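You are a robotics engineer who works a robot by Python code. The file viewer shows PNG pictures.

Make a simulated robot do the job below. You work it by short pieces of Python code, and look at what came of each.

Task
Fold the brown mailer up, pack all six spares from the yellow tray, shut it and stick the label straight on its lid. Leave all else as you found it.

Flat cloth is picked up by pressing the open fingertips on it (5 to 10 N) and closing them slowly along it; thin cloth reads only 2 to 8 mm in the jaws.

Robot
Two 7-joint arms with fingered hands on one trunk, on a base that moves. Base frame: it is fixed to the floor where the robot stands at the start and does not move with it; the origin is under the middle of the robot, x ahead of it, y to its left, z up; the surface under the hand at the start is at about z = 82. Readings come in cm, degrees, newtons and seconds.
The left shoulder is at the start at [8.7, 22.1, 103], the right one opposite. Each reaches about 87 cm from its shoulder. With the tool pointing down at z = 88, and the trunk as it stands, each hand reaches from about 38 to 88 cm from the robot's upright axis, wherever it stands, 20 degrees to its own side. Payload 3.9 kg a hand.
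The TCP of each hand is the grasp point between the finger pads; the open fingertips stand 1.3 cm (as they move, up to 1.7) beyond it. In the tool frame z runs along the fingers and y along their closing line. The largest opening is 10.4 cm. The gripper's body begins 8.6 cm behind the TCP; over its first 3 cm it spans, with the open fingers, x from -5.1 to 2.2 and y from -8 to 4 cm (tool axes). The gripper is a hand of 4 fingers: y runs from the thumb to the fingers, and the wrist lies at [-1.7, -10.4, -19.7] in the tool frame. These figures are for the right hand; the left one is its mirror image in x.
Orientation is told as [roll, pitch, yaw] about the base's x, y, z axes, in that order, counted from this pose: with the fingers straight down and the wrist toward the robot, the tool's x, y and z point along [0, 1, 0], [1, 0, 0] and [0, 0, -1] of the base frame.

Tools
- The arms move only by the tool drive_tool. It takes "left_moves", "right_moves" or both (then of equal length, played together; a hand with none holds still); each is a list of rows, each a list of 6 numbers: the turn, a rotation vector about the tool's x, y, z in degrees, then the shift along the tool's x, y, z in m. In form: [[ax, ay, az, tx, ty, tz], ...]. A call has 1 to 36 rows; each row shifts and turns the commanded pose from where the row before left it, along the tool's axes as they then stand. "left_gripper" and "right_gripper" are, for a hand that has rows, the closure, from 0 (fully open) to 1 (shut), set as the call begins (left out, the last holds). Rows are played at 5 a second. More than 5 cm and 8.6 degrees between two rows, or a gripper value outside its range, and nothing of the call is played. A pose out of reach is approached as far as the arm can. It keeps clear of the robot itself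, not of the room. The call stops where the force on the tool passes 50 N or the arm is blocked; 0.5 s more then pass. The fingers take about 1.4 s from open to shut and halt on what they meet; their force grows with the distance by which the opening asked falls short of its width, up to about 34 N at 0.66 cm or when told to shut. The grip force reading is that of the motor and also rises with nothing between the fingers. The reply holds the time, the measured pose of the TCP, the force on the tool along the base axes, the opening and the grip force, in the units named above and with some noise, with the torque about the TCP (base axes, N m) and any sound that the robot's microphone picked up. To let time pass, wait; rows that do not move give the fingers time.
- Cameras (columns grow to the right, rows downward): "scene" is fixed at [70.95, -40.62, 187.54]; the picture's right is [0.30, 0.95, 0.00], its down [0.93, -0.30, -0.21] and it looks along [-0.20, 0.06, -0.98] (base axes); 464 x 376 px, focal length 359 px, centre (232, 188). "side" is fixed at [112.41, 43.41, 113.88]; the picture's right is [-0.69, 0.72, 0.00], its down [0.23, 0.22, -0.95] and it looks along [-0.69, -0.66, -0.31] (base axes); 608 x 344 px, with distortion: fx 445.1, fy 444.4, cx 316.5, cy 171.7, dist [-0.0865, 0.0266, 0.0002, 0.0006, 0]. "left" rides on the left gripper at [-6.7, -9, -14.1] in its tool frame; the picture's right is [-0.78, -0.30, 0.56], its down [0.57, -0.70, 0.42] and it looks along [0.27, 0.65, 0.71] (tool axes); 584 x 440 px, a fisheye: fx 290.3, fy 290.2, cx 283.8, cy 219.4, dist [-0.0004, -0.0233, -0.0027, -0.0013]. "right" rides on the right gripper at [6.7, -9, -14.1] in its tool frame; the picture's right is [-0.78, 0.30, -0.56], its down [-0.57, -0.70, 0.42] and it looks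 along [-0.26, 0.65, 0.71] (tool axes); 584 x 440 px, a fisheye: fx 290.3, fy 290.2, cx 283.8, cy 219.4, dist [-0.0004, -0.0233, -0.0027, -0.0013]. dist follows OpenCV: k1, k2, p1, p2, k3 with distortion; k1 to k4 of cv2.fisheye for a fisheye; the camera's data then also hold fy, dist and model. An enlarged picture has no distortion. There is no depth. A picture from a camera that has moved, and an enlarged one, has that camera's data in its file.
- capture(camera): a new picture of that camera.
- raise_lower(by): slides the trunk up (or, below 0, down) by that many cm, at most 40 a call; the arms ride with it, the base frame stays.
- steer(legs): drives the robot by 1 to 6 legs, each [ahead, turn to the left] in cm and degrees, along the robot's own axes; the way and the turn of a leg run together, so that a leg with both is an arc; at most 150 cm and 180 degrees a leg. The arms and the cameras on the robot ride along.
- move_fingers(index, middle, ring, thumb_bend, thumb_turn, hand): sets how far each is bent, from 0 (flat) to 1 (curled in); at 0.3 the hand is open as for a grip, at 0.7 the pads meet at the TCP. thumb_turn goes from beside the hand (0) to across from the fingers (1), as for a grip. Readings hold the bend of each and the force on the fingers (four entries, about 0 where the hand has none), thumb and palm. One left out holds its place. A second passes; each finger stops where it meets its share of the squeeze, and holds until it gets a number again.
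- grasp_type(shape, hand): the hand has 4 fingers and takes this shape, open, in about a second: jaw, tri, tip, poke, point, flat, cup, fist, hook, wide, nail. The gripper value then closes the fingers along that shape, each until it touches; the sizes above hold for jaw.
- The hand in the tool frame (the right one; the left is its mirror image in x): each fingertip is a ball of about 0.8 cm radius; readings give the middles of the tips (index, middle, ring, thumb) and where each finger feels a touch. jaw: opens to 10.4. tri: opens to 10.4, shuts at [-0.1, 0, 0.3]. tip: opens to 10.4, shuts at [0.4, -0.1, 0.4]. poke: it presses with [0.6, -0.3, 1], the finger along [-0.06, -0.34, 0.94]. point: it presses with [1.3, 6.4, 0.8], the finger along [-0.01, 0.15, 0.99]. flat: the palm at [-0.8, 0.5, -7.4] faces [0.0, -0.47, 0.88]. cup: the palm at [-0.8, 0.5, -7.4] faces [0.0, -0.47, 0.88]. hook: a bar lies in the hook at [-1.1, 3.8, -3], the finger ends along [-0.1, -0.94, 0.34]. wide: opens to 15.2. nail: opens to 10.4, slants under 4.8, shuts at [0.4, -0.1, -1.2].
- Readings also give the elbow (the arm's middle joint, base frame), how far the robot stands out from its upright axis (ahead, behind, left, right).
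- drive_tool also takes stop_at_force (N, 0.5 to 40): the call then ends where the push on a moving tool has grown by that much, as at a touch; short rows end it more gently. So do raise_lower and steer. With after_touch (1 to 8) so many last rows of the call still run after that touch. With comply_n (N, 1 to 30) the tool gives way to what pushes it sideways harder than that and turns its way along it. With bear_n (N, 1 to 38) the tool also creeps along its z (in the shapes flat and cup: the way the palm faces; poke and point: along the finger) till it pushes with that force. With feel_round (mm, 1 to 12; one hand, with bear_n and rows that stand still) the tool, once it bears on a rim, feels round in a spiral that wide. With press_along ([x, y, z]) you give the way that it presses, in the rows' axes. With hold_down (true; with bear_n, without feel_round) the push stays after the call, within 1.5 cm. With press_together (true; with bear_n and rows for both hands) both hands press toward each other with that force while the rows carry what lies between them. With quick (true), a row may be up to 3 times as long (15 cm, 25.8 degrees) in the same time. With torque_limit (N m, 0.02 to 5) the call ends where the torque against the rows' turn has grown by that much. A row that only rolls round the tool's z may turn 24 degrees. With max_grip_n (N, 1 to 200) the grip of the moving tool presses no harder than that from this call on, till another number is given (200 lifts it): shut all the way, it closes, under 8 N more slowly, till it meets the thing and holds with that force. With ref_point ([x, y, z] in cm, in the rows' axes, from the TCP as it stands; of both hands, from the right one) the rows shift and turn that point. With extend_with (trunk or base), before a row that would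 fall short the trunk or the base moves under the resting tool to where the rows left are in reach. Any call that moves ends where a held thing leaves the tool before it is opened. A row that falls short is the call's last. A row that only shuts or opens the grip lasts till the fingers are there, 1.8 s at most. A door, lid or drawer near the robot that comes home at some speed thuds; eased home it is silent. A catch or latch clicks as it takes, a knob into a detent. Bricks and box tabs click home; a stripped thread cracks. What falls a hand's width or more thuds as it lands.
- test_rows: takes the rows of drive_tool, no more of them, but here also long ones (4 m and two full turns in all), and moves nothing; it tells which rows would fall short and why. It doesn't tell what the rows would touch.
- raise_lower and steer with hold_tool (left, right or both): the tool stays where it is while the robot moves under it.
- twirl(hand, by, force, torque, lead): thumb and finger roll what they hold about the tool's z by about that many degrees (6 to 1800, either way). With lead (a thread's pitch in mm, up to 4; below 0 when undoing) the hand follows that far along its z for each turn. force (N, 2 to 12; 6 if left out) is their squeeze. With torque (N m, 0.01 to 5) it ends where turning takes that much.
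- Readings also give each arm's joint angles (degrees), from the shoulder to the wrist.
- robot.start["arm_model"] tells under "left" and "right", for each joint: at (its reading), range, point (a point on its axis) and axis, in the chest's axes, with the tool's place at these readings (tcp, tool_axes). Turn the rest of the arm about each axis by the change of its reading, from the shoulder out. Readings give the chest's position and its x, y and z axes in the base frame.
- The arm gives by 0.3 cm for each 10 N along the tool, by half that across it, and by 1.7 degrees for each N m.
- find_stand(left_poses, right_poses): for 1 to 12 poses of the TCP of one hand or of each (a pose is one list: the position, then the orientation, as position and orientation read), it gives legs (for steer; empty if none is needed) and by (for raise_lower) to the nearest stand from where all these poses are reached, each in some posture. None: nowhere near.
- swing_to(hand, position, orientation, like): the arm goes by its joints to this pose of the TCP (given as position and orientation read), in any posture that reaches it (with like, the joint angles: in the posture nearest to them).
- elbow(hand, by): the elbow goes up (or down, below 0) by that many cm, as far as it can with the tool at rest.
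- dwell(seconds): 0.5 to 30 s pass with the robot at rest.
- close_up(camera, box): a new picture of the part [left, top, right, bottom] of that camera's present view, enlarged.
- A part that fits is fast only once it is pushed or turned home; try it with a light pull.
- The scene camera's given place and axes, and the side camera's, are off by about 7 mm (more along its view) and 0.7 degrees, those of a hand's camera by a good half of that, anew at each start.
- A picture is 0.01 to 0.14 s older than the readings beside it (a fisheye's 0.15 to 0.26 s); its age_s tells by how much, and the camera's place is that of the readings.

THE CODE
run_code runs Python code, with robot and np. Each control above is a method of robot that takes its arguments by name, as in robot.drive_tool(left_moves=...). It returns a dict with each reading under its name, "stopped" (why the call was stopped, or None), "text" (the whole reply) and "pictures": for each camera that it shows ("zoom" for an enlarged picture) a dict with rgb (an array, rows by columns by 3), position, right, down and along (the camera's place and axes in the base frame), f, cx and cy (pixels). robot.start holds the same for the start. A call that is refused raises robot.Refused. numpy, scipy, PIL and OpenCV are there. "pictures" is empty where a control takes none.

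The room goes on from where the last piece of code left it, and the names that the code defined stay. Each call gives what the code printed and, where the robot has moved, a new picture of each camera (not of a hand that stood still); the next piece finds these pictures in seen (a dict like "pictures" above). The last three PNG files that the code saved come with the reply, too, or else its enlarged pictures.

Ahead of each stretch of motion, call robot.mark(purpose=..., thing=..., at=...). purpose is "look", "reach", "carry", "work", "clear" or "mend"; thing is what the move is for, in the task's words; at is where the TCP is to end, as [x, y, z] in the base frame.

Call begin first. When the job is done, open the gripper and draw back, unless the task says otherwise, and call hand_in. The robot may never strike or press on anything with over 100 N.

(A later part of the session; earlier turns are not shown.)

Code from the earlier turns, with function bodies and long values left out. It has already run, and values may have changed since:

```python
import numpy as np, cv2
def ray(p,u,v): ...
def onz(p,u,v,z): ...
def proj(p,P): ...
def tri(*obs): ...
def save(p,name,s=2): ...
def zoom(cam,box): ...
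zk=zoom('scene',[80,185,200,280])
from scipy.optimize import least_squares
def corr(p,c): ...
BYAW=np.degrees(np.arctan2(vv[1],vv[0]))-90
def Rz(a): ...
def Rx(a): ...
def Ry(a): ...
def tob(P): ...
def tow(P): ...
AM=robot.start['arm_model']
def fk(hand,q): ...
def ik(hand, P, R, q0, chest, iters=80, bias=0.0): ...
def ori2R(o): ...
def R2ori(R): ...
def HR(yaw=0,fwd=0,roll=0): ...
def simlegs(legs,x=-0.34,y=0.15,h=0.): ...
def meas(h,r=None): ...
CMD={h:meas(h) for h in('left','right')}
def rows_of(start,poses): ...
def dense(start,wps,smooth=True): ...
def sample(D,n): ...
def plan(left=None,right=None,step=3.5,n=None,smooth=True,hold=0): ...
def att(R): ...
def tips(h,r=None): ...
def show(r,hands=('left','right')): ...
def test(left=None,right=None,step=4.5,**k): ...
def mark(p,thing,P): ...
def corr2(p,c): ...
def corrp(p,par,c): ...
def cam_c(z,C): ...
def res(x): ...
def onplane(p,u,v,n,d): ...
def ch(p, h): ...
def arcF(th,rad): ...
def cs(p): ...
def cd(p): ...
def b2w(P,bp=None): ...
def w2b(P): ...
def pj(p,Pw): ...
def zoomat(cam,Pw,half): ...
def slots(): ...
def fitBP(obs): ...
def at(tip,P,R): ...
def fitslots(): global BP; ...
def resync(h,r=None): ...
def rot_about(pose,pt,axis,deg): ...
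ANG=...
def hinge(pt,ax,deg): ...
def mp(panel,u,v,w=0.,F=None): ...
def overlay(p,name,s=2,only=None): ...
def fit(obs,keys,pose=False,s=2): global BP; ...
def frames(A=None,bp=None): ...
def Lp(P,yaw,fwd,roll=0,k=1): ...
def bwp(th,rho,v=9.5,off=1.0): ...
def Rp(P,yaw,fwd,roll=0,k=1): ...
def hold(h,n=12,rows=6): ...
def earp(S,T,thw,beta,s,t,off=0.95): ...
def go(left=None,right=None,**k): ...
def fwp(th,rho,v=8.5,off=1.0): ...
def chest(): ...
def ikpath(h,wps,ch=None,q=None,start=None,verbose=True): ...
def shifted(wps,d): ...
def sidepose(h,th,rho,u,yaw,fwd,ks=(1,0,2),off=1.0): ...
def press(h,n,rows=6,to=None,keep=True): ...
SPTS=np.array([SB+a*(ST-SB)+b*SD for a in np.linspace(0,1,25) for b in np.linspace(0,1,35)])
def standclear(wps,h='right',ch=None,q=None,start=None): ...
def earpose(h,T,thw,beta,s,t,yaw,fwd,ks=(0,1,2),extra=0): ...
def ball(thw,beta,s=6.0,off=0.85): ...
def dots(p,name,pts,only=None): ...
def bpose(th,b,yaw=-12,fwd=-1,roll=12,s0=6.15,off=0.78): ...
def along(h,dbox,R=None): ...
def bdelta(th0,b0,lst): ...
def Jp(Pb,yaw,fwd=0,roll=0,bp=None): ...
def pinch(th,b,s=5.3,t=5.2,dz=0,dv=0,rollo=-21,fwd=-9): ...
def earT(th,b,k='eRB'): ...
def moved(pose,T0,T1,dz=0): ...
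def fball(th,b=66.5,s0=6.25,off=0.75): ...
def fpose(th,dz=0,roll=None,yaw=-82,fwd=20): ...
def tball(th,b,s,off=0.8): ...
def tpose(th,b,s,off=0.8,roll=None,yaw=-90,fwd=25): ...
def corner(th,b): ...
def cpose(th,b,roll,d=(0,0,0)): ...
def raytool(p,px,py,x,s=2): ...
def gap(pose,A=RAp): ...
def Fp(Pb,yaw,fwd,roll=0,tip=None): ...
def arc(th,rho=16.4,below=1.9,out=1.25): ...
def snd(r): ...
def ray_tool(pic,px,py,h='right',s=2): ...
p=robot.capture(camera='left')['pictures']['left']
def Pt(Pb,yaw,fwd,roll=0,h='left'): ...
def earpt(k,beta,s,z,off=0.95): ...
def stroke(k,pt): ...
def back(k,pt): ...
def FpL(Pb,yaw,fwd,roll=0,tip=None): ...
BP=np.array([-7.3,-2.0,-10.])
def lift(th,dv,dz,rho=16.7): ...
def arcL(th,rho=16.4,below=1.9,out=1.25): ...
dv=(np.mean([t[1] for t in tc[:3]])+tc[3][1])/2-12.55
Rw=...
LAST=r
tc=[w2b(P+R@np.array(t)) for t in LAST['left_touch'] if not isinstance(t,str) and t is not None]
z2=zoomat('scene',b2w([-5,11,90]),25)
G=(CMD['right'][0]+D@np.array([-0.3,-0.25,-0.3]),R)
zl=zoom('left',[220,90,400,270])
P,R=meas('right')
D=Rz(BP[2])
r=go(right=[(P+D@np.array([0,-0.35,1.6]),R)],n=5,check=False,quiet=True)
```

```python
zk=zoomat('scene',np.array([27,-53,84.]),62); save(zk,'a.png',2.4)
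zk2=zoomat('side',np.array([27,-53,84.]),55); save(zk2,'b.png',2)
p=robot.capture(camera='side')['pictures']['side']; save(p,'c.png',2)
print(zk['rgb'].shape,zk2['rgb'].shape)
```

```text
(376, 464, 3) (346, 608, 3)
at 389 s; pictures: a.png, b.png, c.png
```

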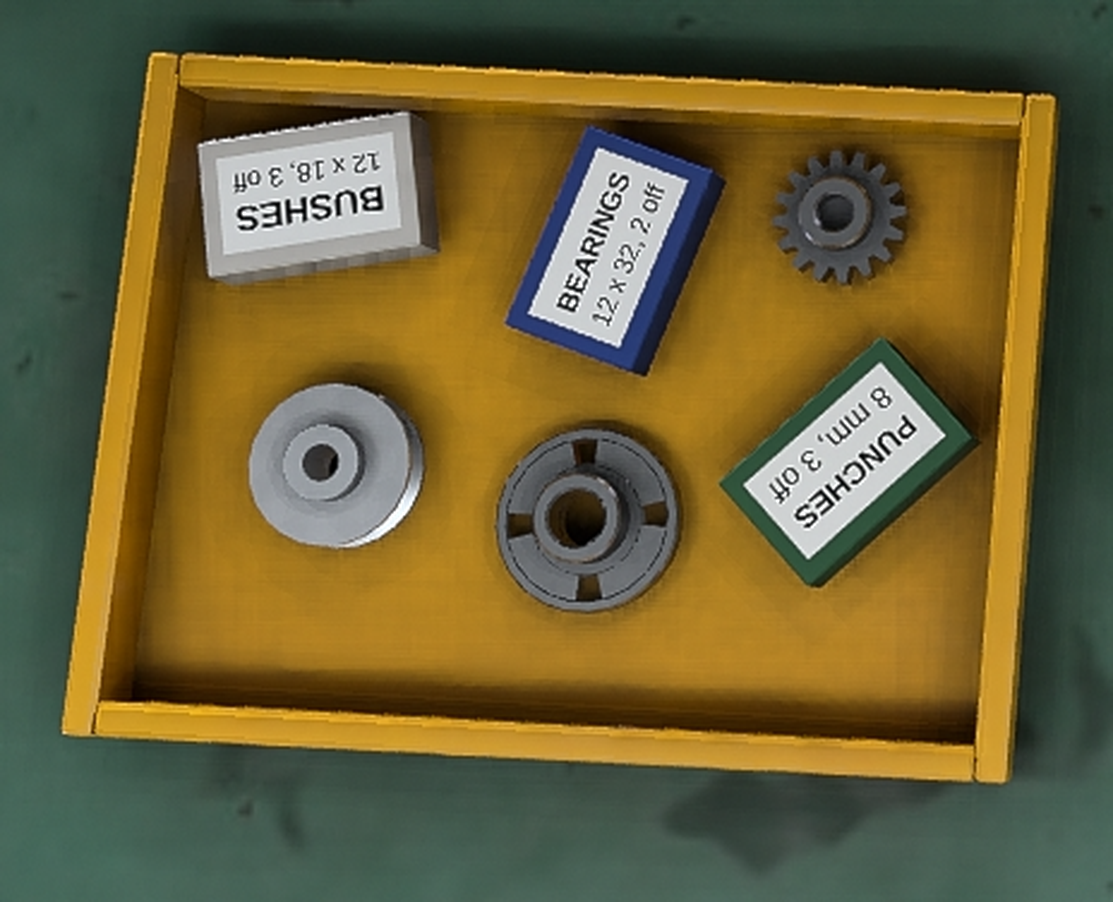

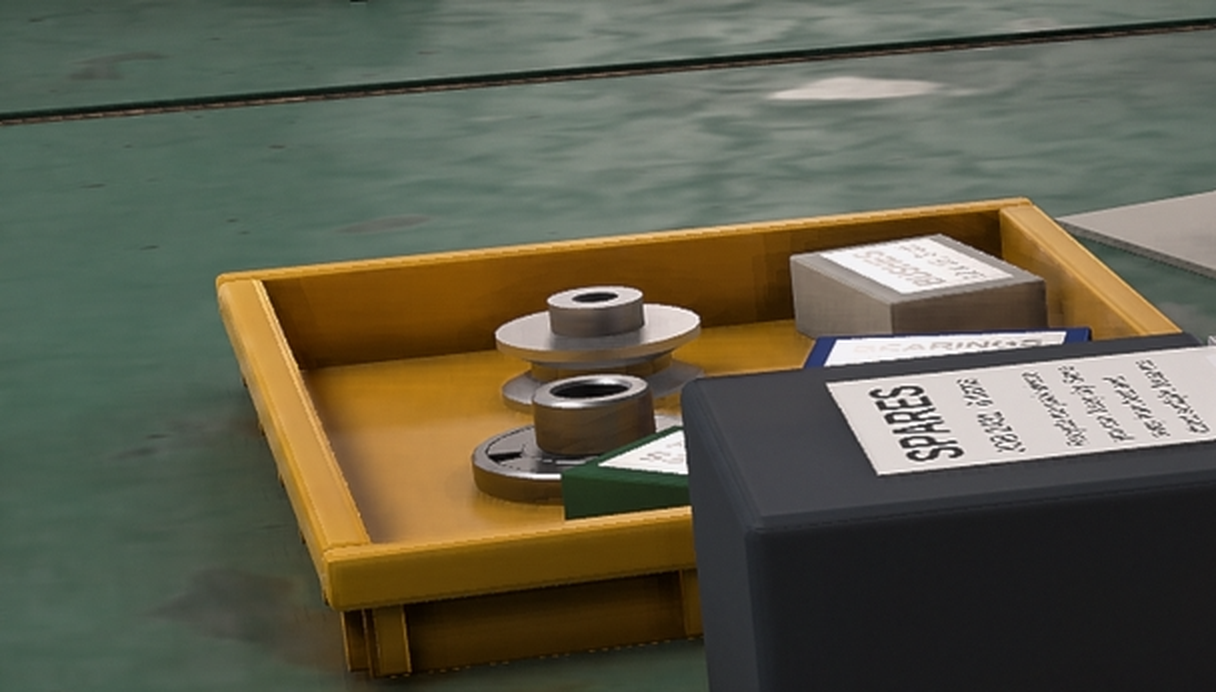

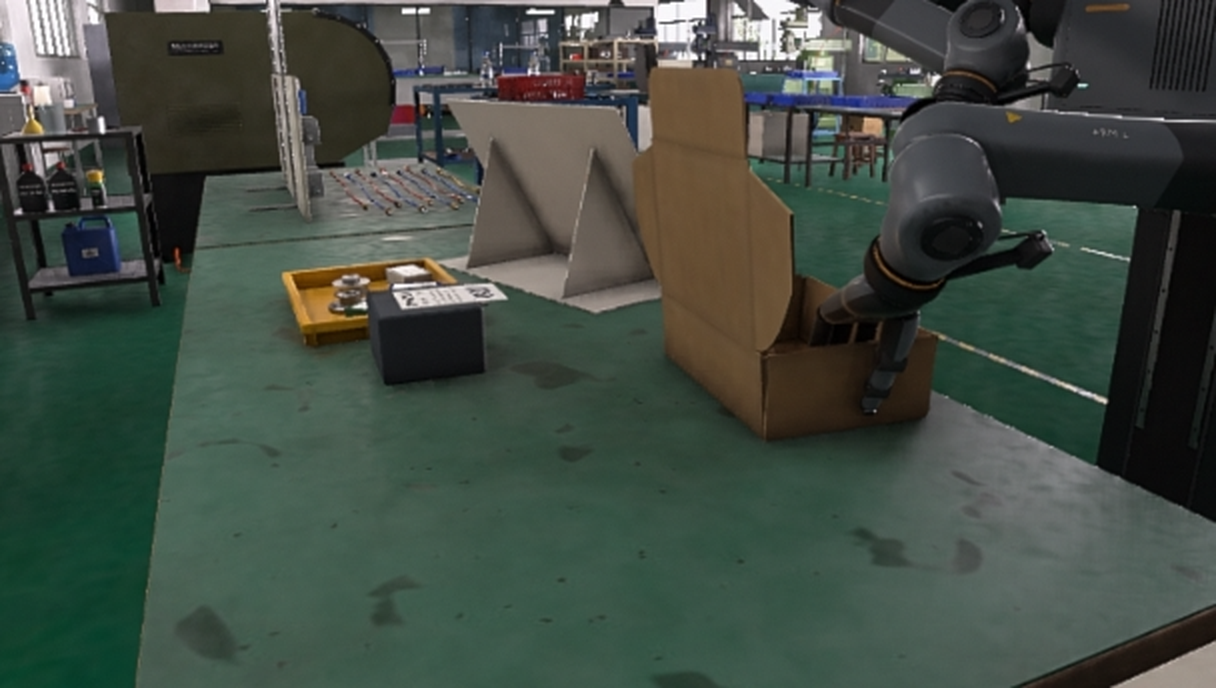

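```python
def T2(a,b): return tri([(zk,a[0]/2.4,a[1]/2.4),(zk2,b[0]/2,b[1]/2)])
try:
    for n,a,b in [('tray',(149,53),(1028,200)),('tray',(62,735),(217,278)),('tray',(1008,783),(325,555)),('bush',(197,144),(940,233)),('bush',(410,112),(1046,280)),('bush',(424,248),(893,303)),('bush',(209,280),(791,256)),
      ('bear',(588,126),(1088,328)),('bear',(505,324),(821,338)),('pun',(809,586),(562,472)),('pun',(721,485),(675,427)),('pulley',(320,462),(595,297)),('pulleydisc',(329,465),(598,332)),('flange',(575,514),(593,387)),('floor',(133,697),(300,372))]:
        print(n,T2(a,b))
except Exception as e: print(e)
```

```text
not enough values to unpack (expected 3, got 2)
at 389 s; pictures: none, as the robot has not moved
```

```python
def T2(a,b): return tri((zk,a[0]/2.4,a[1]/2.4),(zk2,b[0]/2,b[1]/2))
for n,a,b in [('tray',(149,53),(1028,200)),('tray',(62,735),(217,278)),('tray',(1008,783),(325,555)),('bush',(197,144),(940,233)),('bush',(410,112),(1046,280)),('bush',(424,248),(893,303)),('bush',(209,280),(791,256)),
      ('bear',(588,126),(1088,328)),('bear',(505,324),(821,338)),('pun',(809,586),(562,472)),('pun',(721,485),(675,427)),('pulley',(320,462),(595,297)),('pulleydisc',(329,465),(598,332)),('flange',(575,514),(593,387)),('floor',(133,697),(300,372))]:
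    print(n,T2(a,b))
p=robot.capture(camera='scene')['pictures']['scene']; p=cs(p)
zb=zoom('scene',[220,0,360,113]); zb=cs(zb); save(zb,'a.png',2)
for z in (15,25): print(z,pj(zb,np.array([-66.4,1.3,z]))*2,pj(zb,np.array([-46.4,1.3,z]))*2,pj(zb,np.array([-66.4,21.3,z]))*2)
pr=robot.capture(camera='right')['pictures']['right']; save(pr,'b.png',2)
pl=robot.capture(camera='left')['pictures']['left']; save(pl,'c.png',2)
```

```text
tray (array([ 38.13, -72.96,  84.76]), [0.04, 0.04])
tray (array([ 58.73, -80.62,  84.78]), [0.0, 0.0])
tray (array([ 69.26, -52.65,  85.03]), [0.02, 0.02])
bush (array([ 41.51, -72.27,  84.46]), [0.02, 0.02])
bush (array([ 42.59, -65.36,  84.4 ]), [0.03, 0.03])
bush (array([ 47.05, -65.99,  84.44]), [0.1, 0.1])
bush (array([ 45.95, -72.92,  84.43]), [0.08, 0.08])
bear (array([ 44.86, -59.93,  84.4 ]), [0.01, 0.01])
bear (array([ 50.3 , -64.13,  84.4 ]), [0.05, 0.05])
pun (array([ 61.42, -57.02,  84.44]), [0.01, 0.01])
pun (array([ 57.46, -58.85,  84.41]), [0.02, 0.02])
pulley (array([ 52.92, -70.81,  84.86]), [0.01, 0.01])
pulleydisc (array([ 52.93, -70.84,  83.9 ]), [0.0, 0.0])
flange (array([ 56.98, -63.56,  84.48]), [0.03, 0.03])
floor (array([ 57.74, -79.04,  82.24]), [0.25, 0.25])
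15 [436.36 458.96] [442.   691.23] [686.2  460.74]
25 [455.45 389.24] [461.84 632.75] [718.82 391.1 ]
at 389 s; pictures: a.png, b.png, c.png
```

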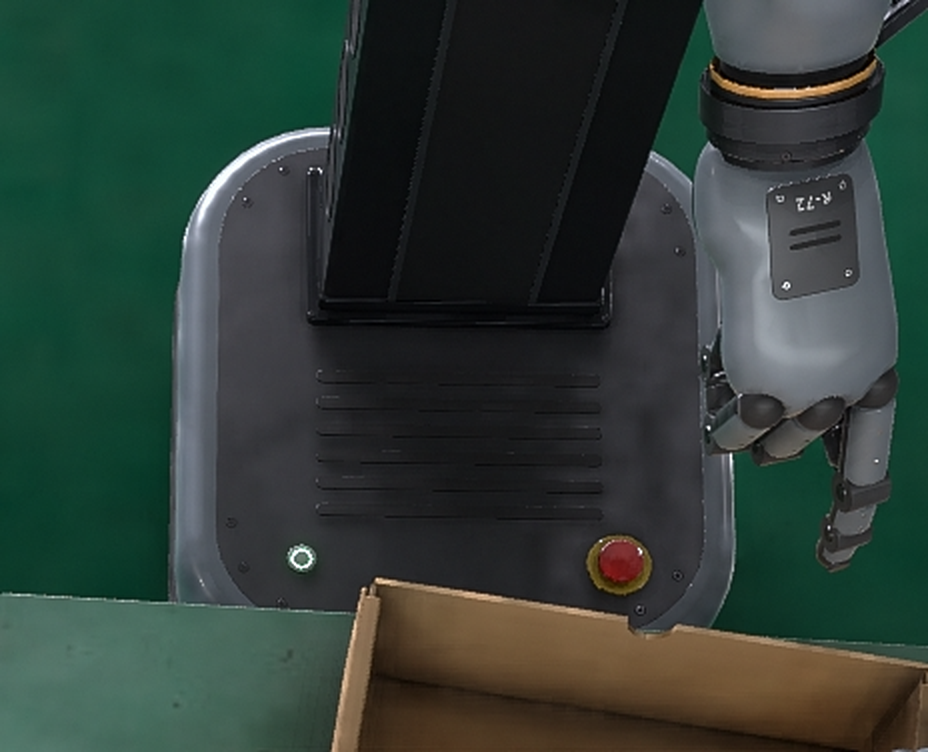

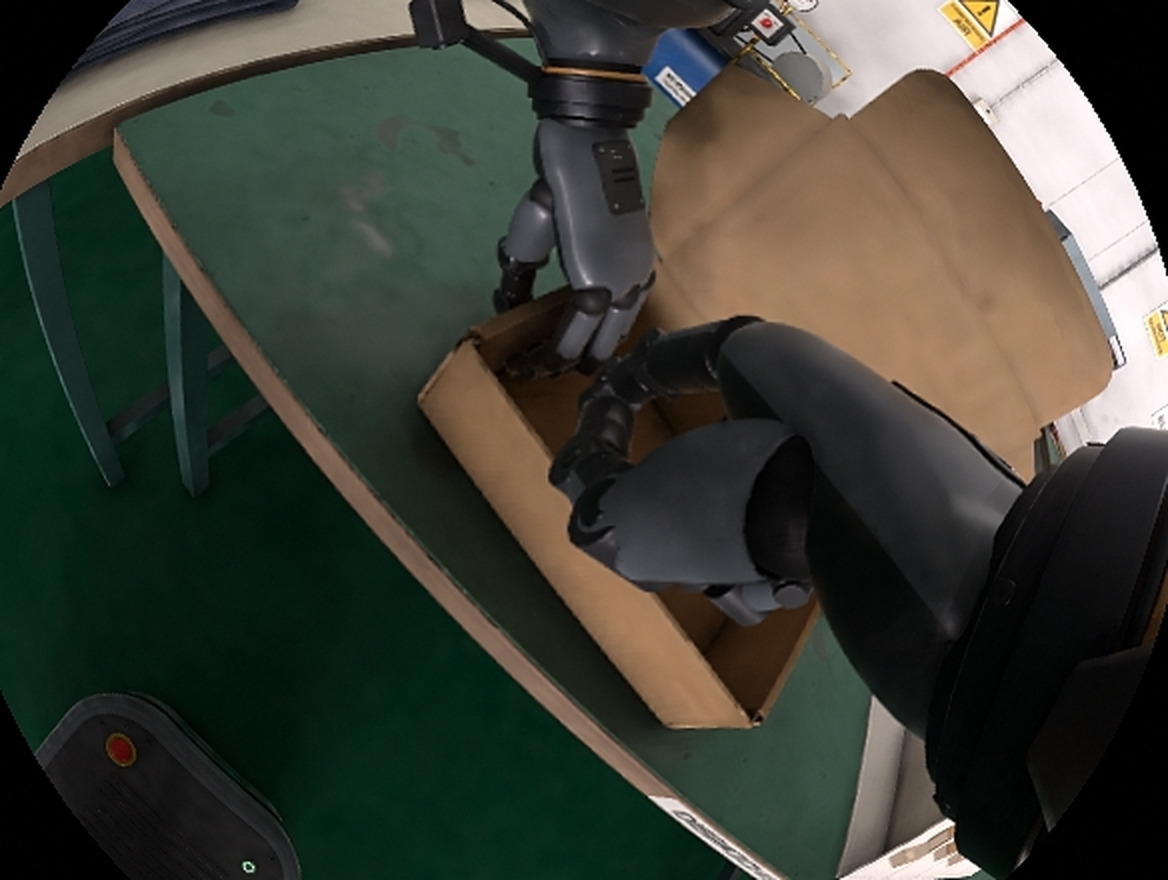

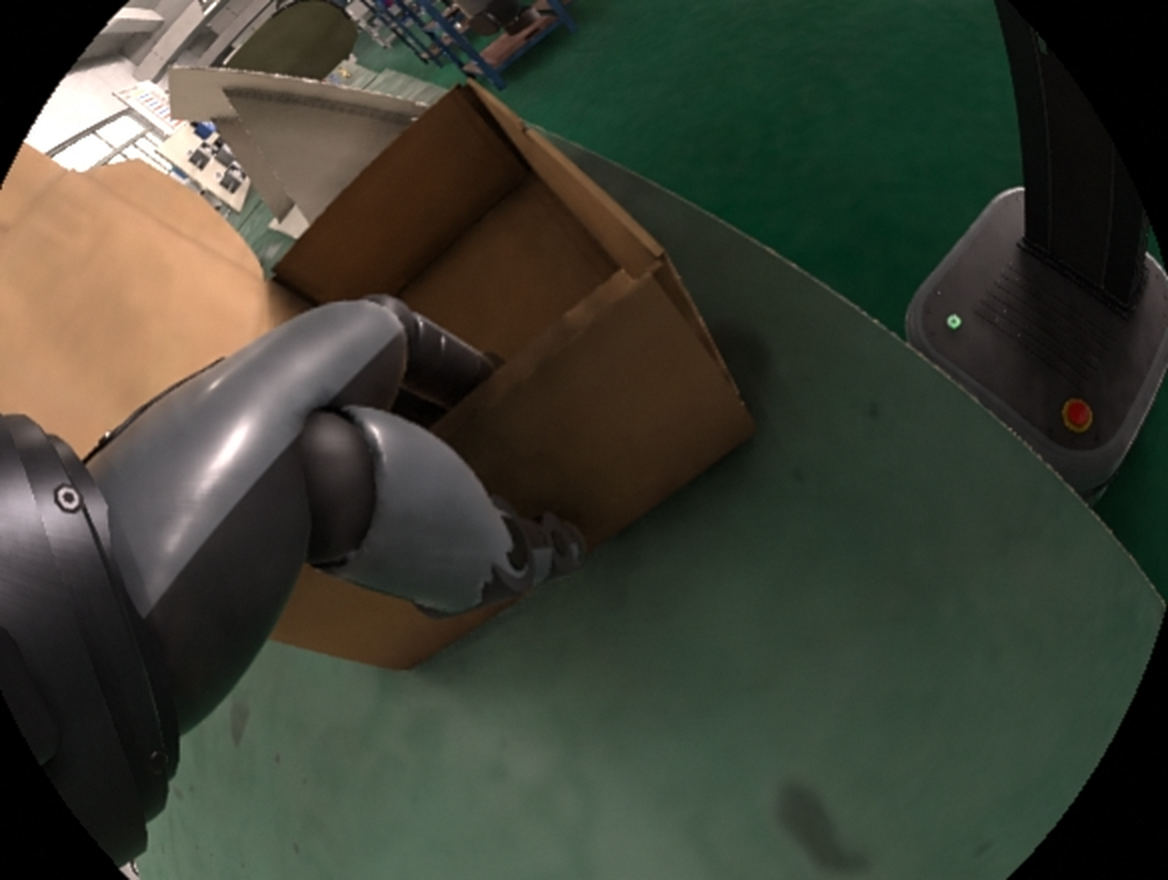

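```python
def K(px,py,z): return tob(onz(zk,px/2.4,py/2.4,z))
IT={}
for n,c in dict(bush=[(197,144),(410,112),(424,248),(209,280)],bear=[(588,126),(712,171),(633,373),(505,324)],pun=[(721,485),(880,338),(971,440),(809,586)]).items():
    Q=np.array([K(*p,84.42) for p in c]); e=np.roll(Q,-1,0)-Q; L=np.linalg.norm(e,axis=1); i=int(np.argmax(L)); d=e[i]-e[(i+2)%4]
    IT[n]=dict(c=Q.mean(0),ang=np.degrees(np.arctan2(d[1],d[0])),Q=Q); print(n,Q.mean(0).round(2),L.round(2),round(IT[n]['ang'],1))
for n,p,z in(('pulley',(320,462),84.86),('flange',(575,514),84.48),('gear',(833,212),84.3)):
    IT[n]=dict(c=K(*p,z)); print(n,IT[n]['c'].round(2))
print('gear disc',K(840,217,83.2),np.linalg.norm(K(773,217,83.2)-K(907,217,83.2)),'hub',np.linalg.norm(K(798,212,84.3)-K(868,212,84.3)))
print('pulley dia',np.linalg.norm(K(249,465,83.9)-K(410,465,83.9)),'flange',np.linalg.norm(K(497,520,83.1)-K(679,520,83.1)),np.linalg.norm(K(533,514,84.5)-K(618,514,84.5)))
TR=np.array([K(*p,84.85) for p in[(178,87),(1022,126),(973,745),(97,701)]]); print(TR.round(2))
def LP(u,v,z,yaw,fwd=0): return (np.array([u,v,z]),HR(yaw,fwd))
def evalstand(ax,hd,zc,poses,q0=(40,40,-40,80,70,-70,-20)):
    ch=(np.array([ax[0],ax[1],zc]),hd); rg=np.array(AM['left']['range']); q=np.array(q0,float); out=[]
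    for n,(P,R) in poses.items():
        best=None
        for s in (q,np.array(q0,float),np.array([60,60,-70,80,60,-50,20.]),np.array([30,80,-60,100,40,-60,40.])):
            qq,e,er,pts=ik('left',P,R,s,ch); m=np.minimum(qq-rg[:,0],rg[:,1]-qq).min()
            sc=(e<0.2 and er<1,m)
            if best is None or sc>best[0]: best=(sc,qq,e,pts)
        q=best[1]; out.append(n); print('  ',n,best[1].round(0),round(best[2],1),'elbow',best[3][3].round(0))
poses=dict(pun=LP(*IT['pun']['c'][:2],83.6,-47),bear=LP(*IT['bear']['c'][:2],83.6,-115),bush=LP(21,-59,83.6,-81),gear=LP(*IT['gear']['c'][:2],83.4,-90),pulley=LP(*IT['pulley']['c'][:2],83.4,-50),flange=LP(*IT['flange']['c'][:2],83.6,-50),boxR=LP(25,-1,83.6,5),boxL=LP(24,11,83.6,5),over=LP(23,4,95,5))
for ax,hd in(((-27,-12),-55),((-29,-25),-35),((-28,-18),-45)):
    print(ax,hd); evalstand(ax,hd,122,poses)
```

```text
bush [ 18.77 -61.78  84.42] [7.   4.56 7.01 4.54] -80.8
bear [ 20.41 -51.89  84.42] [4.4  6.99 4.52 6.93] -18.9
pun [ 27.26 -43.9   84.42] [6.84 4.47 6.84 4.34] -46.4
pulley [ 27.45 -60.64  84.86]
flange [ 29.   -52.47  84.48]
gear [ 19.15 -44.68  84.3 ]
gear disc [ 19.15 -44.64  83.2 ] 4.425230894469471 hub 2.288310674237354
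pulley dia 5.20101664114707 flange 5.9021394993550915 2.720973266989722
[[ 15.28 -66.25  84.85]
 [ 16.34 -38.53  84.85]
 [ 36.1  -39.43  84.85]
 [ 34.99 -67.1   84.85]]
(-27, -12) -55
   pun [ 12.  46. -32. 108.  16. -66.  52.] 0.0 elbow [ 16.  -1. 102.]
   bear [ 31.  44. -36.  93.  69. -59. -27.] 0.0 elbow [ 19.  -9. 105.]
   bush [ 35.  34. -42.  86.  37. -56.  19.] 0.0 elbow [ 17. -14. 103.]
   gear [ 12.  52. -34. 115.  43. -54.  10.] 0.0 elbow [ 18.   1. 104.]
   pulley [ 54.  41. -70.  76.  34. -53.  67.] 0.0 elbow [ 20. -17. 111.]
   flange [ 27.  38. -37.  90.  20. -64.  47.] 0.0 elbow [ 17.  -9. 102.]
   boxR [  5. 125. -92. 138. -20. -48. 168.] 0.0 elbow [ 16.  10. 136.]
   boxL [-62.   1.  32. 136.  19. -52.  29.] 0.0 elbow [-21.  15. 106.]
   over [ 101.   30.  121.  143.  -47.  -74. -104.] 0.0 elbow [ 18. -25. 131.]
(-29, -25) -35
   pun [ 17.  42. -38. 109.  21. -63.  39.] 0.0 elbow [  8.  -3. 101.]
   bear [ 35.  37. -42.  94.  73. -65. -38.] 0.0 elbow [ 13. -10. 104.]
   bush [ 49.  38. -66.  92.  48. -46.  20.] 0.0 elbow [ 16. -14. 108.]
   gear [ 18.  48. -40. 115.  52. -57.  -6.] 0.0 elbow [ 10.  -1. 103.]
   pulley [ 56.  34. -73.  81.  34. -51.  58.] 0.0 elbow [ 16. -18. 110.]
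   flange [ 31.  32. -44.  93.  23. -62.  36.] 0.0 elbow [ 11. -11. 102.]
   boxR [ 10. 121. -83. 127. -20. -32. 153.] 0.0 elbow [  5.  11. 134.]
   boxL [  72.  134. -144.  108.  -55.  -11.  166.] 0.0 elbow [ -4.  15. 132.]
   over [-64.  41.  39. 143.  37. -60.  45.] 0.0 elbow [-21.  17. 114.]
(-28, -18) -45
   pun [ 15.  43. -36. 108.  18. -65.  46.] 0.0 elbow [ 12.  -1. 101.]
   bear [ 34.  40. -40.  94.  70. -62. -32.] 0.0 elbow [ 16.  -9. 104.]
   bush [ 48.  40. -64.  89.  46. -46.  26.] 0.0 elbow [ 18. -14. 108.]
   gear [ 16.  49. -38. 115.  46. -55.   3.] 0.0 elbow [ 14.   0. 103.]
   pulley [ 55.  36. -72.  78.  34. -52.  63.] 0.0 elbow [ 18. -17. 110.]
   flange [ 30.  34. -41.  91.  21. -63.  42.] 0.0 elbow [ 14. -10. 102.]
   boxR [  8. 124. -88. 134. -20. -41. 160.] 0.0 elbow [ 11.  11. 136.]
   boxL [-64.  22.  28. 130.  23. -47.  37.] 0.0 elbow [-21.  17. 110.]
   over [-64.  34.  41. 142.  41. -66.  44.] 3.5 elbow [-15.  20. 113.]
at 389 s; pictures: none, as the robot has not moved
```

```python
def armclear(pts,P,R,h='left'):
    sg=-1 if h=='left' else 1
    sp=[(pts[3]+(pts[5]-pts[3])*a,5.5) for a in np.linspace(0,1,6)]+[(pts[1]+(pts[3]-pts[1])*a,6.5) for a in(0,.33,.66,1)]+[(P+R@(np.array(c)*[sg,1,1]),r_) for c,r_ in(((-1.7,-7,-15),4.5),((-1.5,3,-6),4.2),((6.7,-9,-14),3))]
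    return min(np.linalg.norm(SPTS-c,axis=1).min()-r_ for c,r_ in sp)
rgL=np.array(AM['left']['range'])
def score(ax,hd,zc,bx,verbose=False):
    ch=(np.array([ax[0],ax[1],zc]),hd); q=np.array([40,40,-40,80,40,-60,20.]); bu,bv,by=bx
    seq=[LP(27.3,-43.9,83.6,-47),LP(27.5,-60.6,83.4,-55),LP(21,-58,83.6,-81),LP(20.4,-51.9,83.6,-109),LP(19,-44,96,-70),LP(bu-3,-22,96,-30),LP(bu-1,bv-5,95,by),LP(bu,bv-5,83.6,by),LP(bu,bv+6.5,83.6,by),LP(bu-1,bv+6,95,by)]
    mm=[];cl=[];q4=[]
    for P,R in seq:
        q,e,er,pts=ik('left',P,R,q,ch,iters=30)
        if e>0.2 or er>1: return None
        mm.append(np.minimum(q-rgL[:,0],rgL[:,1]-q).min()); cl.append(armclear(pts,P,R)); q4.append(q[3])
        if verbose: print(q.round(0),pts[3].round(0),round(cl[-1],1))
    return round(min(mm)),round(min(cl),1),round(min(q4)),round(max(q4))
res=[]
for ax in [(u,v) for u in(-40,-35,-30) for v in(-12,-20,-28)]:
    for hd in(-50,-35,-20):
        for bx in((20,0,0),(26,0,0)):
            s=score(ax,hd,120,bx)
            if s: res.append((ax,hd,bx,s))
for x in res: print(x)
```

```text
((-40, -12), -50, (20, 0, 0), (1, np.float64(4.8), 21, 143))
((-40, -12), -50, (26, 0, 0), (7, np.float64(4.8), 21, 132))
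((-40, -20), -50, (20, 0, 0), (0, np.float64(9.3), 64, 144))
((-40, -20), -50, (26, 0, 0), (3, np.float64(9.3), 64, 133))
((-40, -20), -35, (20, 0, 0), (6, np.float64(3.4), 22, 138))
((-40, -20), -35, (26, 0, 0), (17, np.float64(3.4), 22, 127))
((-40, -28), -50, (26, 0, 0), (0, np.float64(9.3), 83, 134))
((-40, -28), -35, (20, 0, 0), (2, np.float64(8.6), 63, 140))
((-40, -28), -35, (26, 0, 0), (4, np.float64(8.6), 63, 129))
((-35, -12), -50, (26, 0, 0), (2, np.float64(9.3), 51, 142))
((-35, -20), -50, (26, 0, 0), (0, np.float64(9.3), 76, 143))
((-35, -20), -35, (20, 0, 0), (1, np.float64(9.3), 52, 143))
((-35, -20), -35, (26, 0, 0), (4, np.float64(9.3), 52, 137))
((-35, -28), -50, (26, 0, 0), (0, np.float64(9.3), 93, 144))
((-35, -28), -35, (26, 0, 0), (3, np.float64(9.3), 76, 138))
((-35, -28), -20, (20, 0, 0), (2, np.float64(8.0), 51, 142))
((-35, -28), -20, (26, 0, 0), (13, np.float64(8.0), 51, 131))
((-30, -12), -35, (26, 0, 0), (1, np.float64(8.4), 18, 143))
((-30, -20), -35, (26, 0, 0), (1, np.float64(9.3), 66, 143))
((-30, -20), -20, (20, 0, 0), (0, np.float64(7.9), 28, 144))
((-30, -20), -20, (26, 0, 0), (5, np.float64(7.9), 28, 139))
((-30, -28), -35, (26, 0, 0), (1, np.float64(9.3), 86, 143))
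((-30, -28), -20, (20, 0, 0), (1, np.float64(9.3), 66, 143))
((-30, -28), -20, (26, 0, 0), (3, np.float64(9.3), 66, 141))
at 389 s; pictures: none, as the robot has not moved
```

```python
def score(ax,hd,zc,bx,verbose=False):
    ch=(np.array([ax[0],ax[1],zc]),hd); q=np.array([40,40,-40,80,40,-60,20.]); bu,bv,by=bx
    seq=[LP(27.3,-43.9,83.6,-47),LP(27.5,-60.6,83.4,-55,3),LP(21,-58,83.6,-81),LP(20.4,-51.9,83.6,-109),LP(24,-42,94,-70),LP(bu+1,-22,95,-35,-8),LP(bu-1,bv-5,94,by,-5),LP(bu,bv-5,83.6,by),LP(bu,bv+6.5,83.6,by),LP(bu-1,bv+6,94,by,-5)]
    mm=[];cl=[];q4=[]
    for P,R in seq:
        q,e,er,pts=ik('left',P,R,q,ch,iters=30)
        if e>0.2 or er>1: return None
        mm.append(np.minimum(q-rgL[:,0],rgL[:,1]-q).min()); cl.append(armclear(pts,P,R)); q4.append(q[3])
        if verbose: print(q.round(0),pts[3].round(0),round(cl[-1],1))
    return round(min(mm)),float(round(min(cl),1)),round(min(q4)),round(max(q4))
res=[]
for ax in [(u,v) for u in(-44,-40,-36) for v in(-20,-25,-30,-35)]:
    for hd in(-40,-30,-20):
      for zc in (116,123):
        for bx in((22,0,0),(27,0,0)):
            s=score(ax,hd,zc,bx)
            if s and s[0]>=9 and s[1]>=5: res.append((ax,hd,zc,bx,s))
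for x in res: print(x)
```

```text
((-44, -20), -40, 116, (22, 0, 0), (9, 5.1, 38, 127))
((-44, -20), -40, 116, (27, 0, 0), (14, 5.1, 38, 117))
((-44, -30), -30, 116, (22, 0, 0), (13, 5.9, 55, 120))
((-44, -30), -30, 116, (27, 0, 0), (18, 5.9, 55, 109))
((-44, -35), -30, 116, (22, 0, 0), (11, 6.8, 68, 116))
((-44, -35), -30, 116, (27, 0, 0), (14, 6.8, 68, 105))
((-40, -25), -30, 116, (22, 0, 0), (12, 8.4, 54, 130))
((-40, -25), -30, 116, (27, 0, 0), (17, 8.4, 54, 120))
((-40, -25), -30, 123, (27, 0, 0), (9, 5.0, 39, 117))
((-40, -30), -30, 116, (27, 0, 0), (12, 9.8, 68, 117))
((-40, -30), -20, 116, (22, 0, 0), (20, 6.0, 49, 124))
((-40, -30), -20, 116, (27, 0, 0), (30, 6.0, 49, 114))
((-40, -35), -30, 116, (27, 0, 0), (11, 9.9, 79, 114))
((-40, -35), -20, 116, (22, 0, 0), (17, 7.5, 65, 121))
((-40, -35), -20, 116, (27, 0, 0), (28, 7.5, 65, 111))
((-36, -20), -30, 116, (27, 0, 0), (14, 10.2, 49, 130))
((-36, -20), -30, 123, (27, 0, 0), (14, 6.3, 30, 126))
((-36, -25), -30, 116, (27, 0, 0), (11, 11.9, 66, 128))
((-36, -25), -20, 116, (22, 0, 0), (10, 8.2, 46, 134))
((-36, -25), -20, 116, (27, 0, 0), (20, 8.2, 46, 124))
((-36, -30), -20, 116, (22, 0, 0), (12, 10.2, 64, 132))
((-36, -30), -20, 116, (27, 0, 0), (22, 10.2, 64, 122))
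((-36, -30), -20, 123, (27, 0, 0), (20, 7.1, 53, 120))
((-36, -35), -20, 116, (22, 0, 0), (12, 10.9, 76, 129))
((-36, -35), -20, 116, (27, 0, 0), (16, 10.9, 76, 119))
((-36, -35), -20, 123, (27, 0, 0), (13, 7.9, 67, 116))
at 389 s; pictures: none, as the robot has not moved
```

```python
print(score((-38,-29),-20,118,(24,2,5),True))
CMD['left']=meas('left'); P,R=CMD['left']
G=Jp([-1.0,13.8,P[2]+0.05],-90,0,bp=[-5.6,2.5,5])
print(G[0])
mark('carry','mailer',G[0]+[29.5,-0.5,0])
r=go(left=[G],n=7,lg=1.0,max_grip_n=28)
r=robot.steer(legs=[[29.5,0]]); LAST=r; show(r)
print(chest())
CMD['left']=meas('left'); CMD['right']=meas('right')
```

```text
[ 41.  32. -44.  88.  38. -60.  22.] [  0.  -7. 101.] 16.0
[ 60.   8. -52.  51.  43. -48.  15.] [  1. -23. 105.] 7.0
[ 56.  17. -51.  68.  60. -57. -12.] [  2. -18. 104.] 9.8
[ 56.  23. -47.  67.  82. -69. -50.] [  3. -15. 105.] 13.5
[ 47.  45. -40. 100.  65. -68.   1.] [  3.  -3. 106.] 14.5
[ 27.  68. -25. 116.  61. -74.  28.] [ -4.   9. 109.] 20.0
[-18.  82.   8. 124.  53. -68.  58.] [-15.  17. 114.] 28.9
[-14.  75. -11. 117.  31. -55.  65.] [-16.  16. 110.] 28.8
[-31.  81.   3. 108.  44. -40.  54.] [-19.  18. 114.] 29.3
[-45.  87.  31. 114.  65. -53.  45.] [-19.  18. 119.] 29.7
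(20, 7.0, 51, 124)
[-7.8  16.16 84.89]
t 390.5 stopped None {}
left [-7.95 16.31 84.9 ] [-84.9  -0.3   0.1] cmd-meas [ 0.15 -0.15 -0.01] F [0.3 0.4 0.6] open 1.18 ff [14.5, 5.9, 4.3, 0.0, 24.5, 0.1] elb [-40.  39. 106.] q [ 35.  42. -33.  88.  82. -73. -54.]
  > left_touch: [[-0.98, 1.75, 0.28], [1.14, 1.87, 0.25], [3.13, 1.75, -0.1], [0.1, 0.91, 0.18]]
  > left joints allow a turn about the tool's z of: [130.0, -110.0]
t 393.0 stopped None {}
left [21.99 15.53 84.81] [-85.1  -0.2  -0.1] cmd-meas [-29.79   0.63   0.08] F [-0.1  0.8 -1.2] open 1.13 ff [14.5, 5.9, 3.7, 0.1, 24.3, 0.0] elb [-11.  39. 106.] q [ 35.  42. -33.  87.  82. -73. -54.]
right [ 9.03  2.04 96.22] [12.9 -4.2  0. ] cmd-meas [-29.88   0.62   0.1 ] F [ 0.6  0.9 -0.1] open 0.0 ff [0.1, 0.0, 0.1, 0.0, 0.0, 0.0] elb [ -3. -35. 127.] q [ 87.  51. -97. 132.  44. -69.  99.]
  > left_touch: [[-0.92, 1.79, 0.44], [1.03, 1.84, 0.23], [3.15, 1.7, 0.08], [0.04, 0.95, 0.15]]
(array([-36.57,   0.6 , 122.21]), np.float64(-0.8033918322957092))
at 393 s; pictures: scene, right, left, side
```

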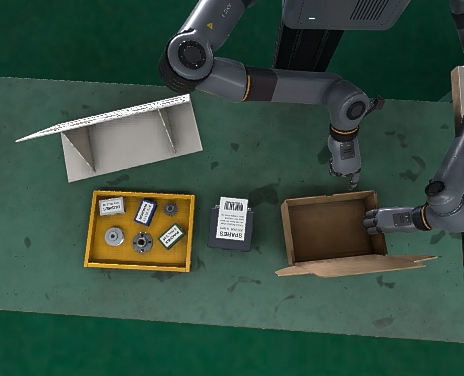

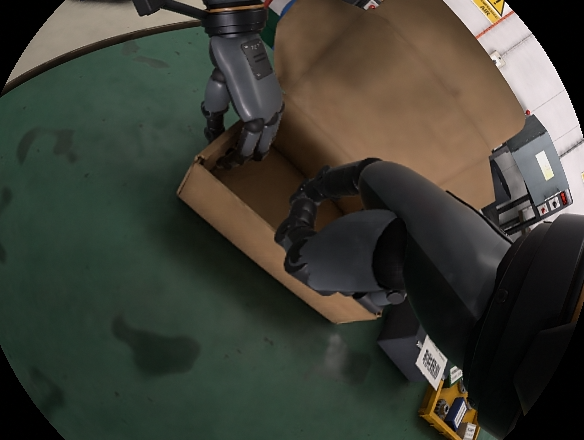

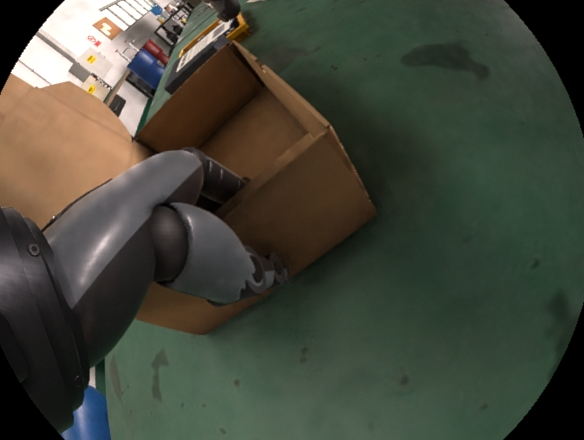

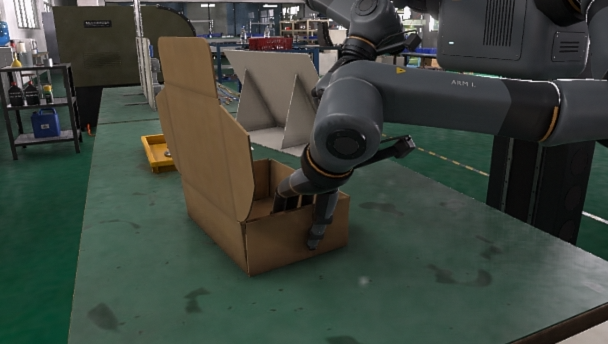

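```python
P,R=CMD['left']
mark('clear','mailer',P+[0,-1,14])
r=go(left=[(P+R@np.array([0,0.9,0]),R)],n=3,hold=2,lg=0.5,check=False)
print(r['left_fingertips'],r['left_finger forces'])
assert max(r['left_finger forces'])<1
r=robot.raise_lower(by=14); LAST=r; CMD['left']=meas('left'); CMD['right']=meas('right'); print(chest(),CMD['left'][0],CMD['right'][0])
def body(x,y,z,yaw,fwd=0,ch=None):
    c,hd=ch or chest(); P=np.r_[c[:2],0]+Rz(hd)@np.array([x,y,z]); return (P,HR(hd+yaw,fwd))
Lw=[(CMD['left'][0]+[-1,-1,8],HR(-75,0)),body(60,6,116,-32)]
Rw=[body(45,-15,115,5,0),body(40,-42,117,-12,0)]
ikpath('left',Lw); ikpath('right',Rw); test(left=Lw,right=Rw)
BP=np.array([24.,2.,5.]); ANG.update(rL=90,iL=90,oL=90,eLF=90,eLB=90)
z3=zoomat('scene',b2w([0,0,88]),75); save(z3,'b.png')
```

```text
t 394.4 stopped None {}
left [21.95 14.65 84.87] [-85.2  -0.2   0.1] cmd-meas [ 0.12 -0.02 -0.06] F [-0.9  0.3 -0.6] open 5.86 ff [0.0, 0.1, 0.0, 0.1, 0.1, 0.0] elb [-10.  38. 106.] q [ 35.  41. -34.  87.  82. -73. -54.]
  > left_mean force: [-0.23, 0.01, -0.15]
  > right_mean force: [-0.04, 0.11, -0.27]
  > left joints allow a turn about the tool's z of: [130.0, -100.0]
[[-1.12, 4.13, 0.39], [1.06, 4.16, 0.43], [3.31, 3.89, -0.02], [0.01, -3.41, 0.26]] [0.0, 0.1, 0.0, 0.1, 0.1, 0.0]
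(array([-36.66,   0.9 , 136.13]), np.float64(-0.8033918322957092)) [21.98 14.55 98.75] [  8.88   2.2  110.3 ]
   [ 35.  46. -30. 103.  77. -74. -30.] 0.0 [-11.  41. 121.]
   [ 37.  46. -30. 111.  65. -74.  -4.] 0.0 [-10.  41. 122.]
   [ 42.  41. -35. 112.  51. -78.  20.] 0.0 [ -8.  38. 122.]
   [ 87.  71. -98. 144.  42. -67.  96.] 0.0 [ -9. -42. 143.]
   [  11.   30.  -24.  144.   14. -105.   39.] 0.0 [-22. -35. 111.]
   [   6.    4.   -5.  143.   -0. -112.    8.] 0.0 [-24. -23. 108.]
   [   8.    2.   14.  143.    3. -115.   -3.] 0.0 [-23. -23. 108.]
   [   8.    9.   31.  140.   15. -115.   -5.] 0.0 [-23. -27. 108.]
every row is in reach
left fingertips at the last pose, as now bent (base frame): [[71.4, -9.3, 115.8], [73.1, -8.0, 115.8], [74.7, -6.7, 116.2], [67.9, -3.4, 115.9]]
right fingertips at the last pose, as now bent (base frame): [[41.5, -47.2, 117.1], [34.2, -45.7, 122.6], [33.0, -47.1, 123.1], [38.9, -45.1, 119.7]]
at 397 s; pictures: scene, right, left, side, b.png
```

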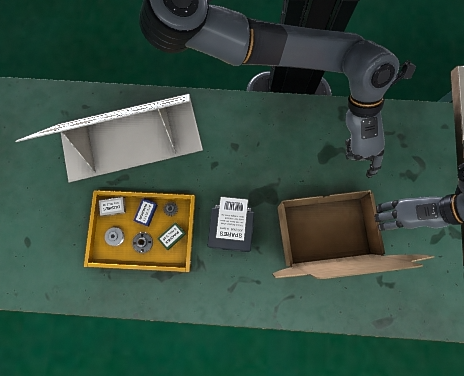

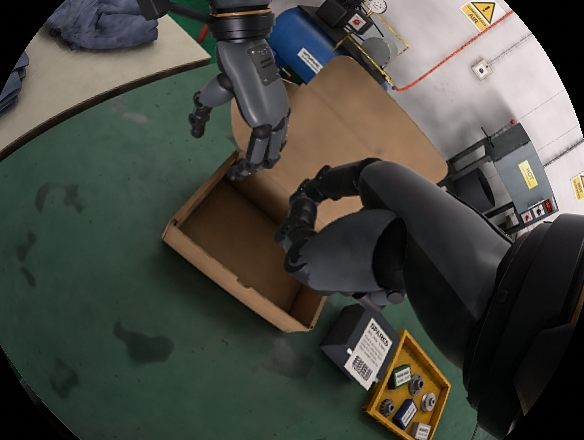

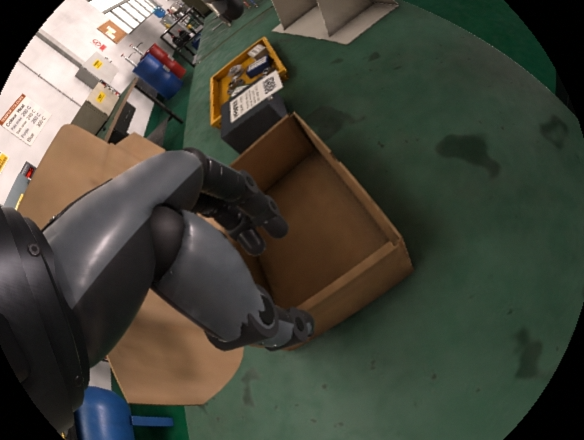

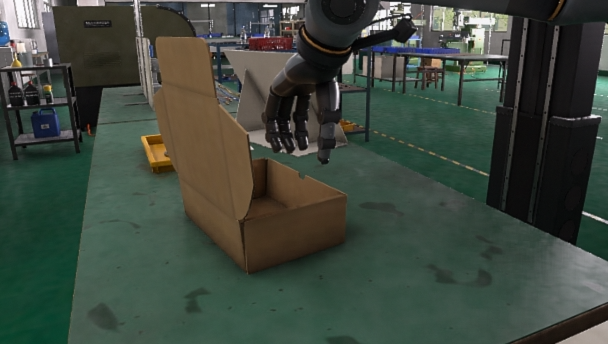

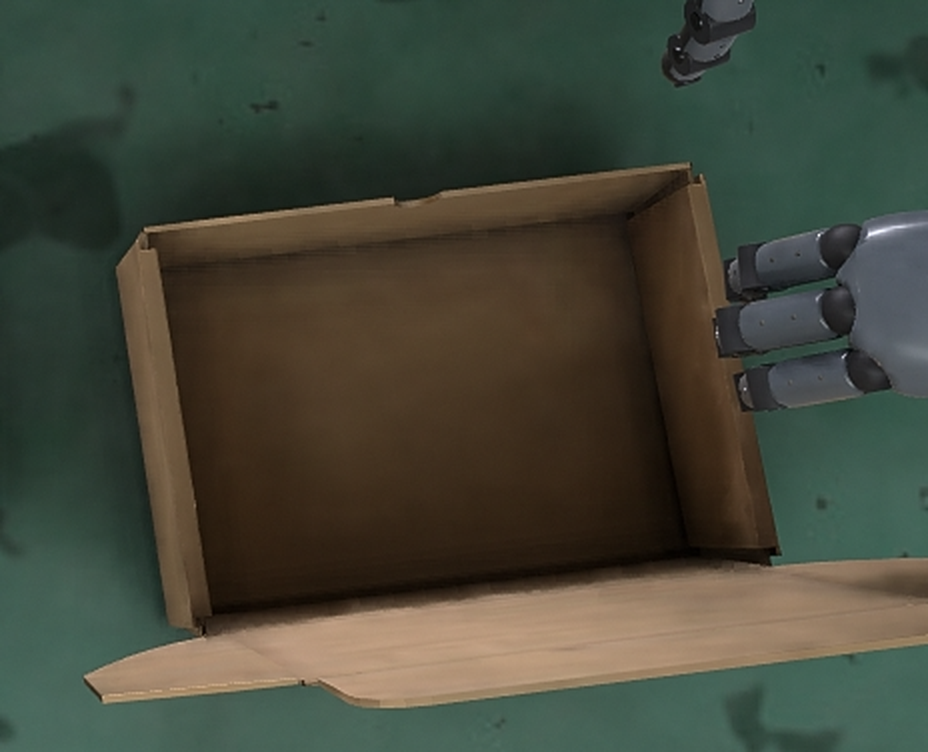

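```python
obs=[(z3,146,231,'fw',-16.33,-12.57),(z3,691,166,'fw',-16.33,12.57),(z3,117,268,'oR',-8.58,-12.85),(z3,168,624,'oR',8.58,-12.85),(z3,701,177,'oL',-8.58,20.9),(z3,777,552,'oL',8.58,20.9),(z3,103,700,'dR',29.73,-18.74),(z3,303,682,'lid',32.95,-11.84)]
fit(obs,['fw','bw'],pose=True)
Rw=[body(51,-14,115,4,-6),body(49,-32,117,-10,-6),body(42,-47,118,-25,-4)]
ikpath('right',Rw)
mark('reach','spares in the yellow tray',np.array([21,-44,116.]))
r=go(left=Lw,right=Rw,step=4.0)
```

```text
{'fw': 86.4, 'bw': 84.8} [25.1   1.09  7.22] res [-0.13 -0.01 -0.    0.03 -0.01 -0.07  0.05  0.06 -0.02 -0.18  0.04  0.18  0.01 -0.14  0.05  0.11]
   [ 88.  67. -96. 134.  51. -64.  90.] 0.0 [ -7. -41. 143.]
   [ 89.  82. -96. 136.  57. -61.  82.] 0.0 [-13. -45. 145.]
   [ 88.  97. -97. 139.  60. -58.  76.] 0.0 [-20. -48. 146.]
   [ 87. 111. -98. 139.  63. -55.  68.] 0.0 [-27. -49. 146.]
   [  85.  124. -100.  139.   65.  -52.   63.] 0.0 [-34. -48. 146.]
t 400.6 stopped None {}
left [ 23.36   6.23 116.34] [-33.  -0.   0.] cmd-meas [ 0.06 -0.17 -0.34] F [-0.2 -0.2 -0.4] open 5.23 ff [0.0, 0.0, 0.0, 0.0, 0.0, 0.0] elb [ -7.  37. 122.] q [ 43.  39. -36. 112.  46. -80.  26.]
right [  4.49 -46.78 117.95] [-26.   -3.6   0.2] cmd-meas [0.19 0.1  0.05] F [-0.3 -0.2 -0.3] open 0.0 ff [0.0, 0.0, 0.0, 0.1, 0.0, 0.1] elb [-39. -47. 147.] q [  83.  133. -101.  139.   65.  -49.   60.]
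  > left joints allow a turn about the tool's z of: [190.0, -140.0]
  > right joints allow a turn about the tool's z of: [120.0, -220.0]
at 401 s; pictures: scene, right, left, side
```

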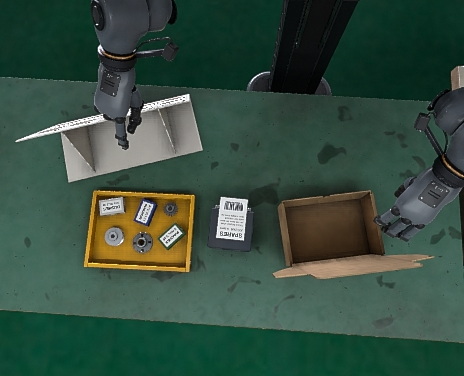

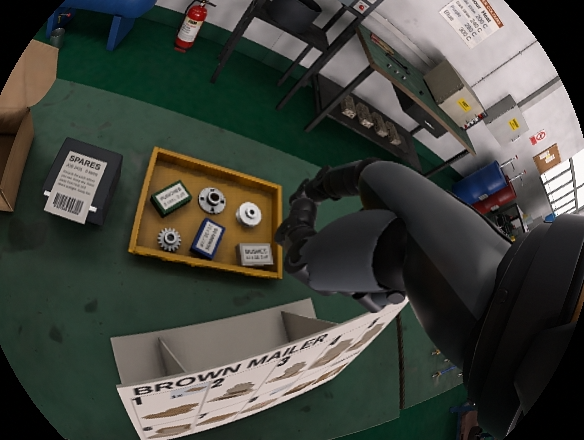

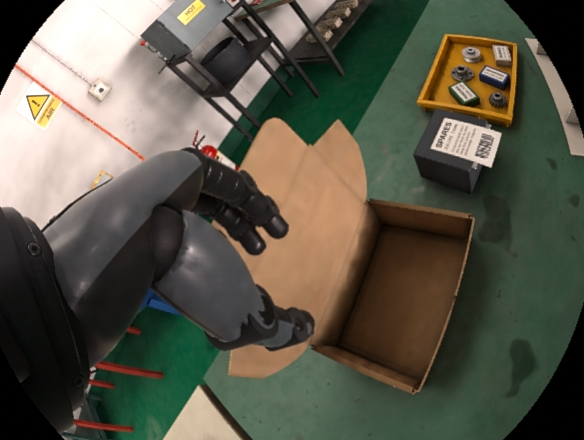

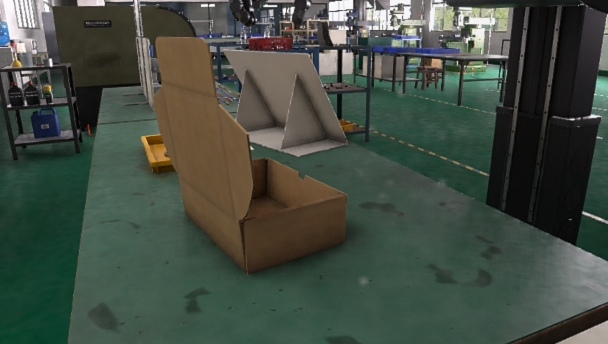

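```python
zt1=zoom('right',[120,135,300,295]); save(zt1,'a.png'); zl1=zoom('right',[30,125,140,235]); save(zl1,'b.png')
def runlegs(x,y,h,legs):
    for d,a in legs:
        for i in range(50):
            h+=a/100; x+=d/50*np.cos(np.radians(h)); y+=d/50*np.sin(np.radians(h)); h+=a/100
    return np.array([x,y,h])
def axis(): 
    a=LAST['robot x, y, heading']; return np.r_[tob([a[0],a[1],0])[:2],a[2]-BYAW]
s0=axis(); tgt=np.array([-38,-29,-20.])
so=least_squares(lambda x:runlegs(*s0,[[2,x[0]],[x[1],0],[2,x[2]]])-tgt,[-95,27,75]); legs=[[2,round(so.x[0],1)],[round(so.x[1],1),0],[2,round(so.x[2],1)]]; print(s0,legs)
r=robot.steer(legs=legs); LAST=r; show(r); print(axis())
CMD['left']=meas('left'); CMD['right']=meas('right')
```

```text
[-36.44   0.82  -0.8 ] [[2, np.float64(-97.0)], [np.float64(27.1), 0], [2, np.float64(77.8)]]
t 410.3 stopped None {}
left [ 20.47 -44.53 116.11] [-52.9  -0.   -0.1] cmd-meas [ 2.89 50.76  0.23] F [-0.4 -0.7 -0.1] open 5.23 ff [0.0, 0.1, 0.1, 0.1, 0.0, 0.0] elb [  2.  -6. 122.] q [ 43.  39. -36. 112.  46. -80.  26.]
right [-14.92 -88.2  117.97] [-45.2  -3.8   0.2] cmd-meas [19.6  41.52  0.03] F [-0.8  0.1 -0.2] open 0.0 ff [0.1, 0.0, 0.0, 0.0, 0.1, 0.0] elb [-55. -73. 147.] q [  83.  133. -101.  139.   66.  -49.   59.]
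[-37.63 -29.64 -21.1 ]
at 410 s; pictures: scene, right, left, side, a.png, b.png
```

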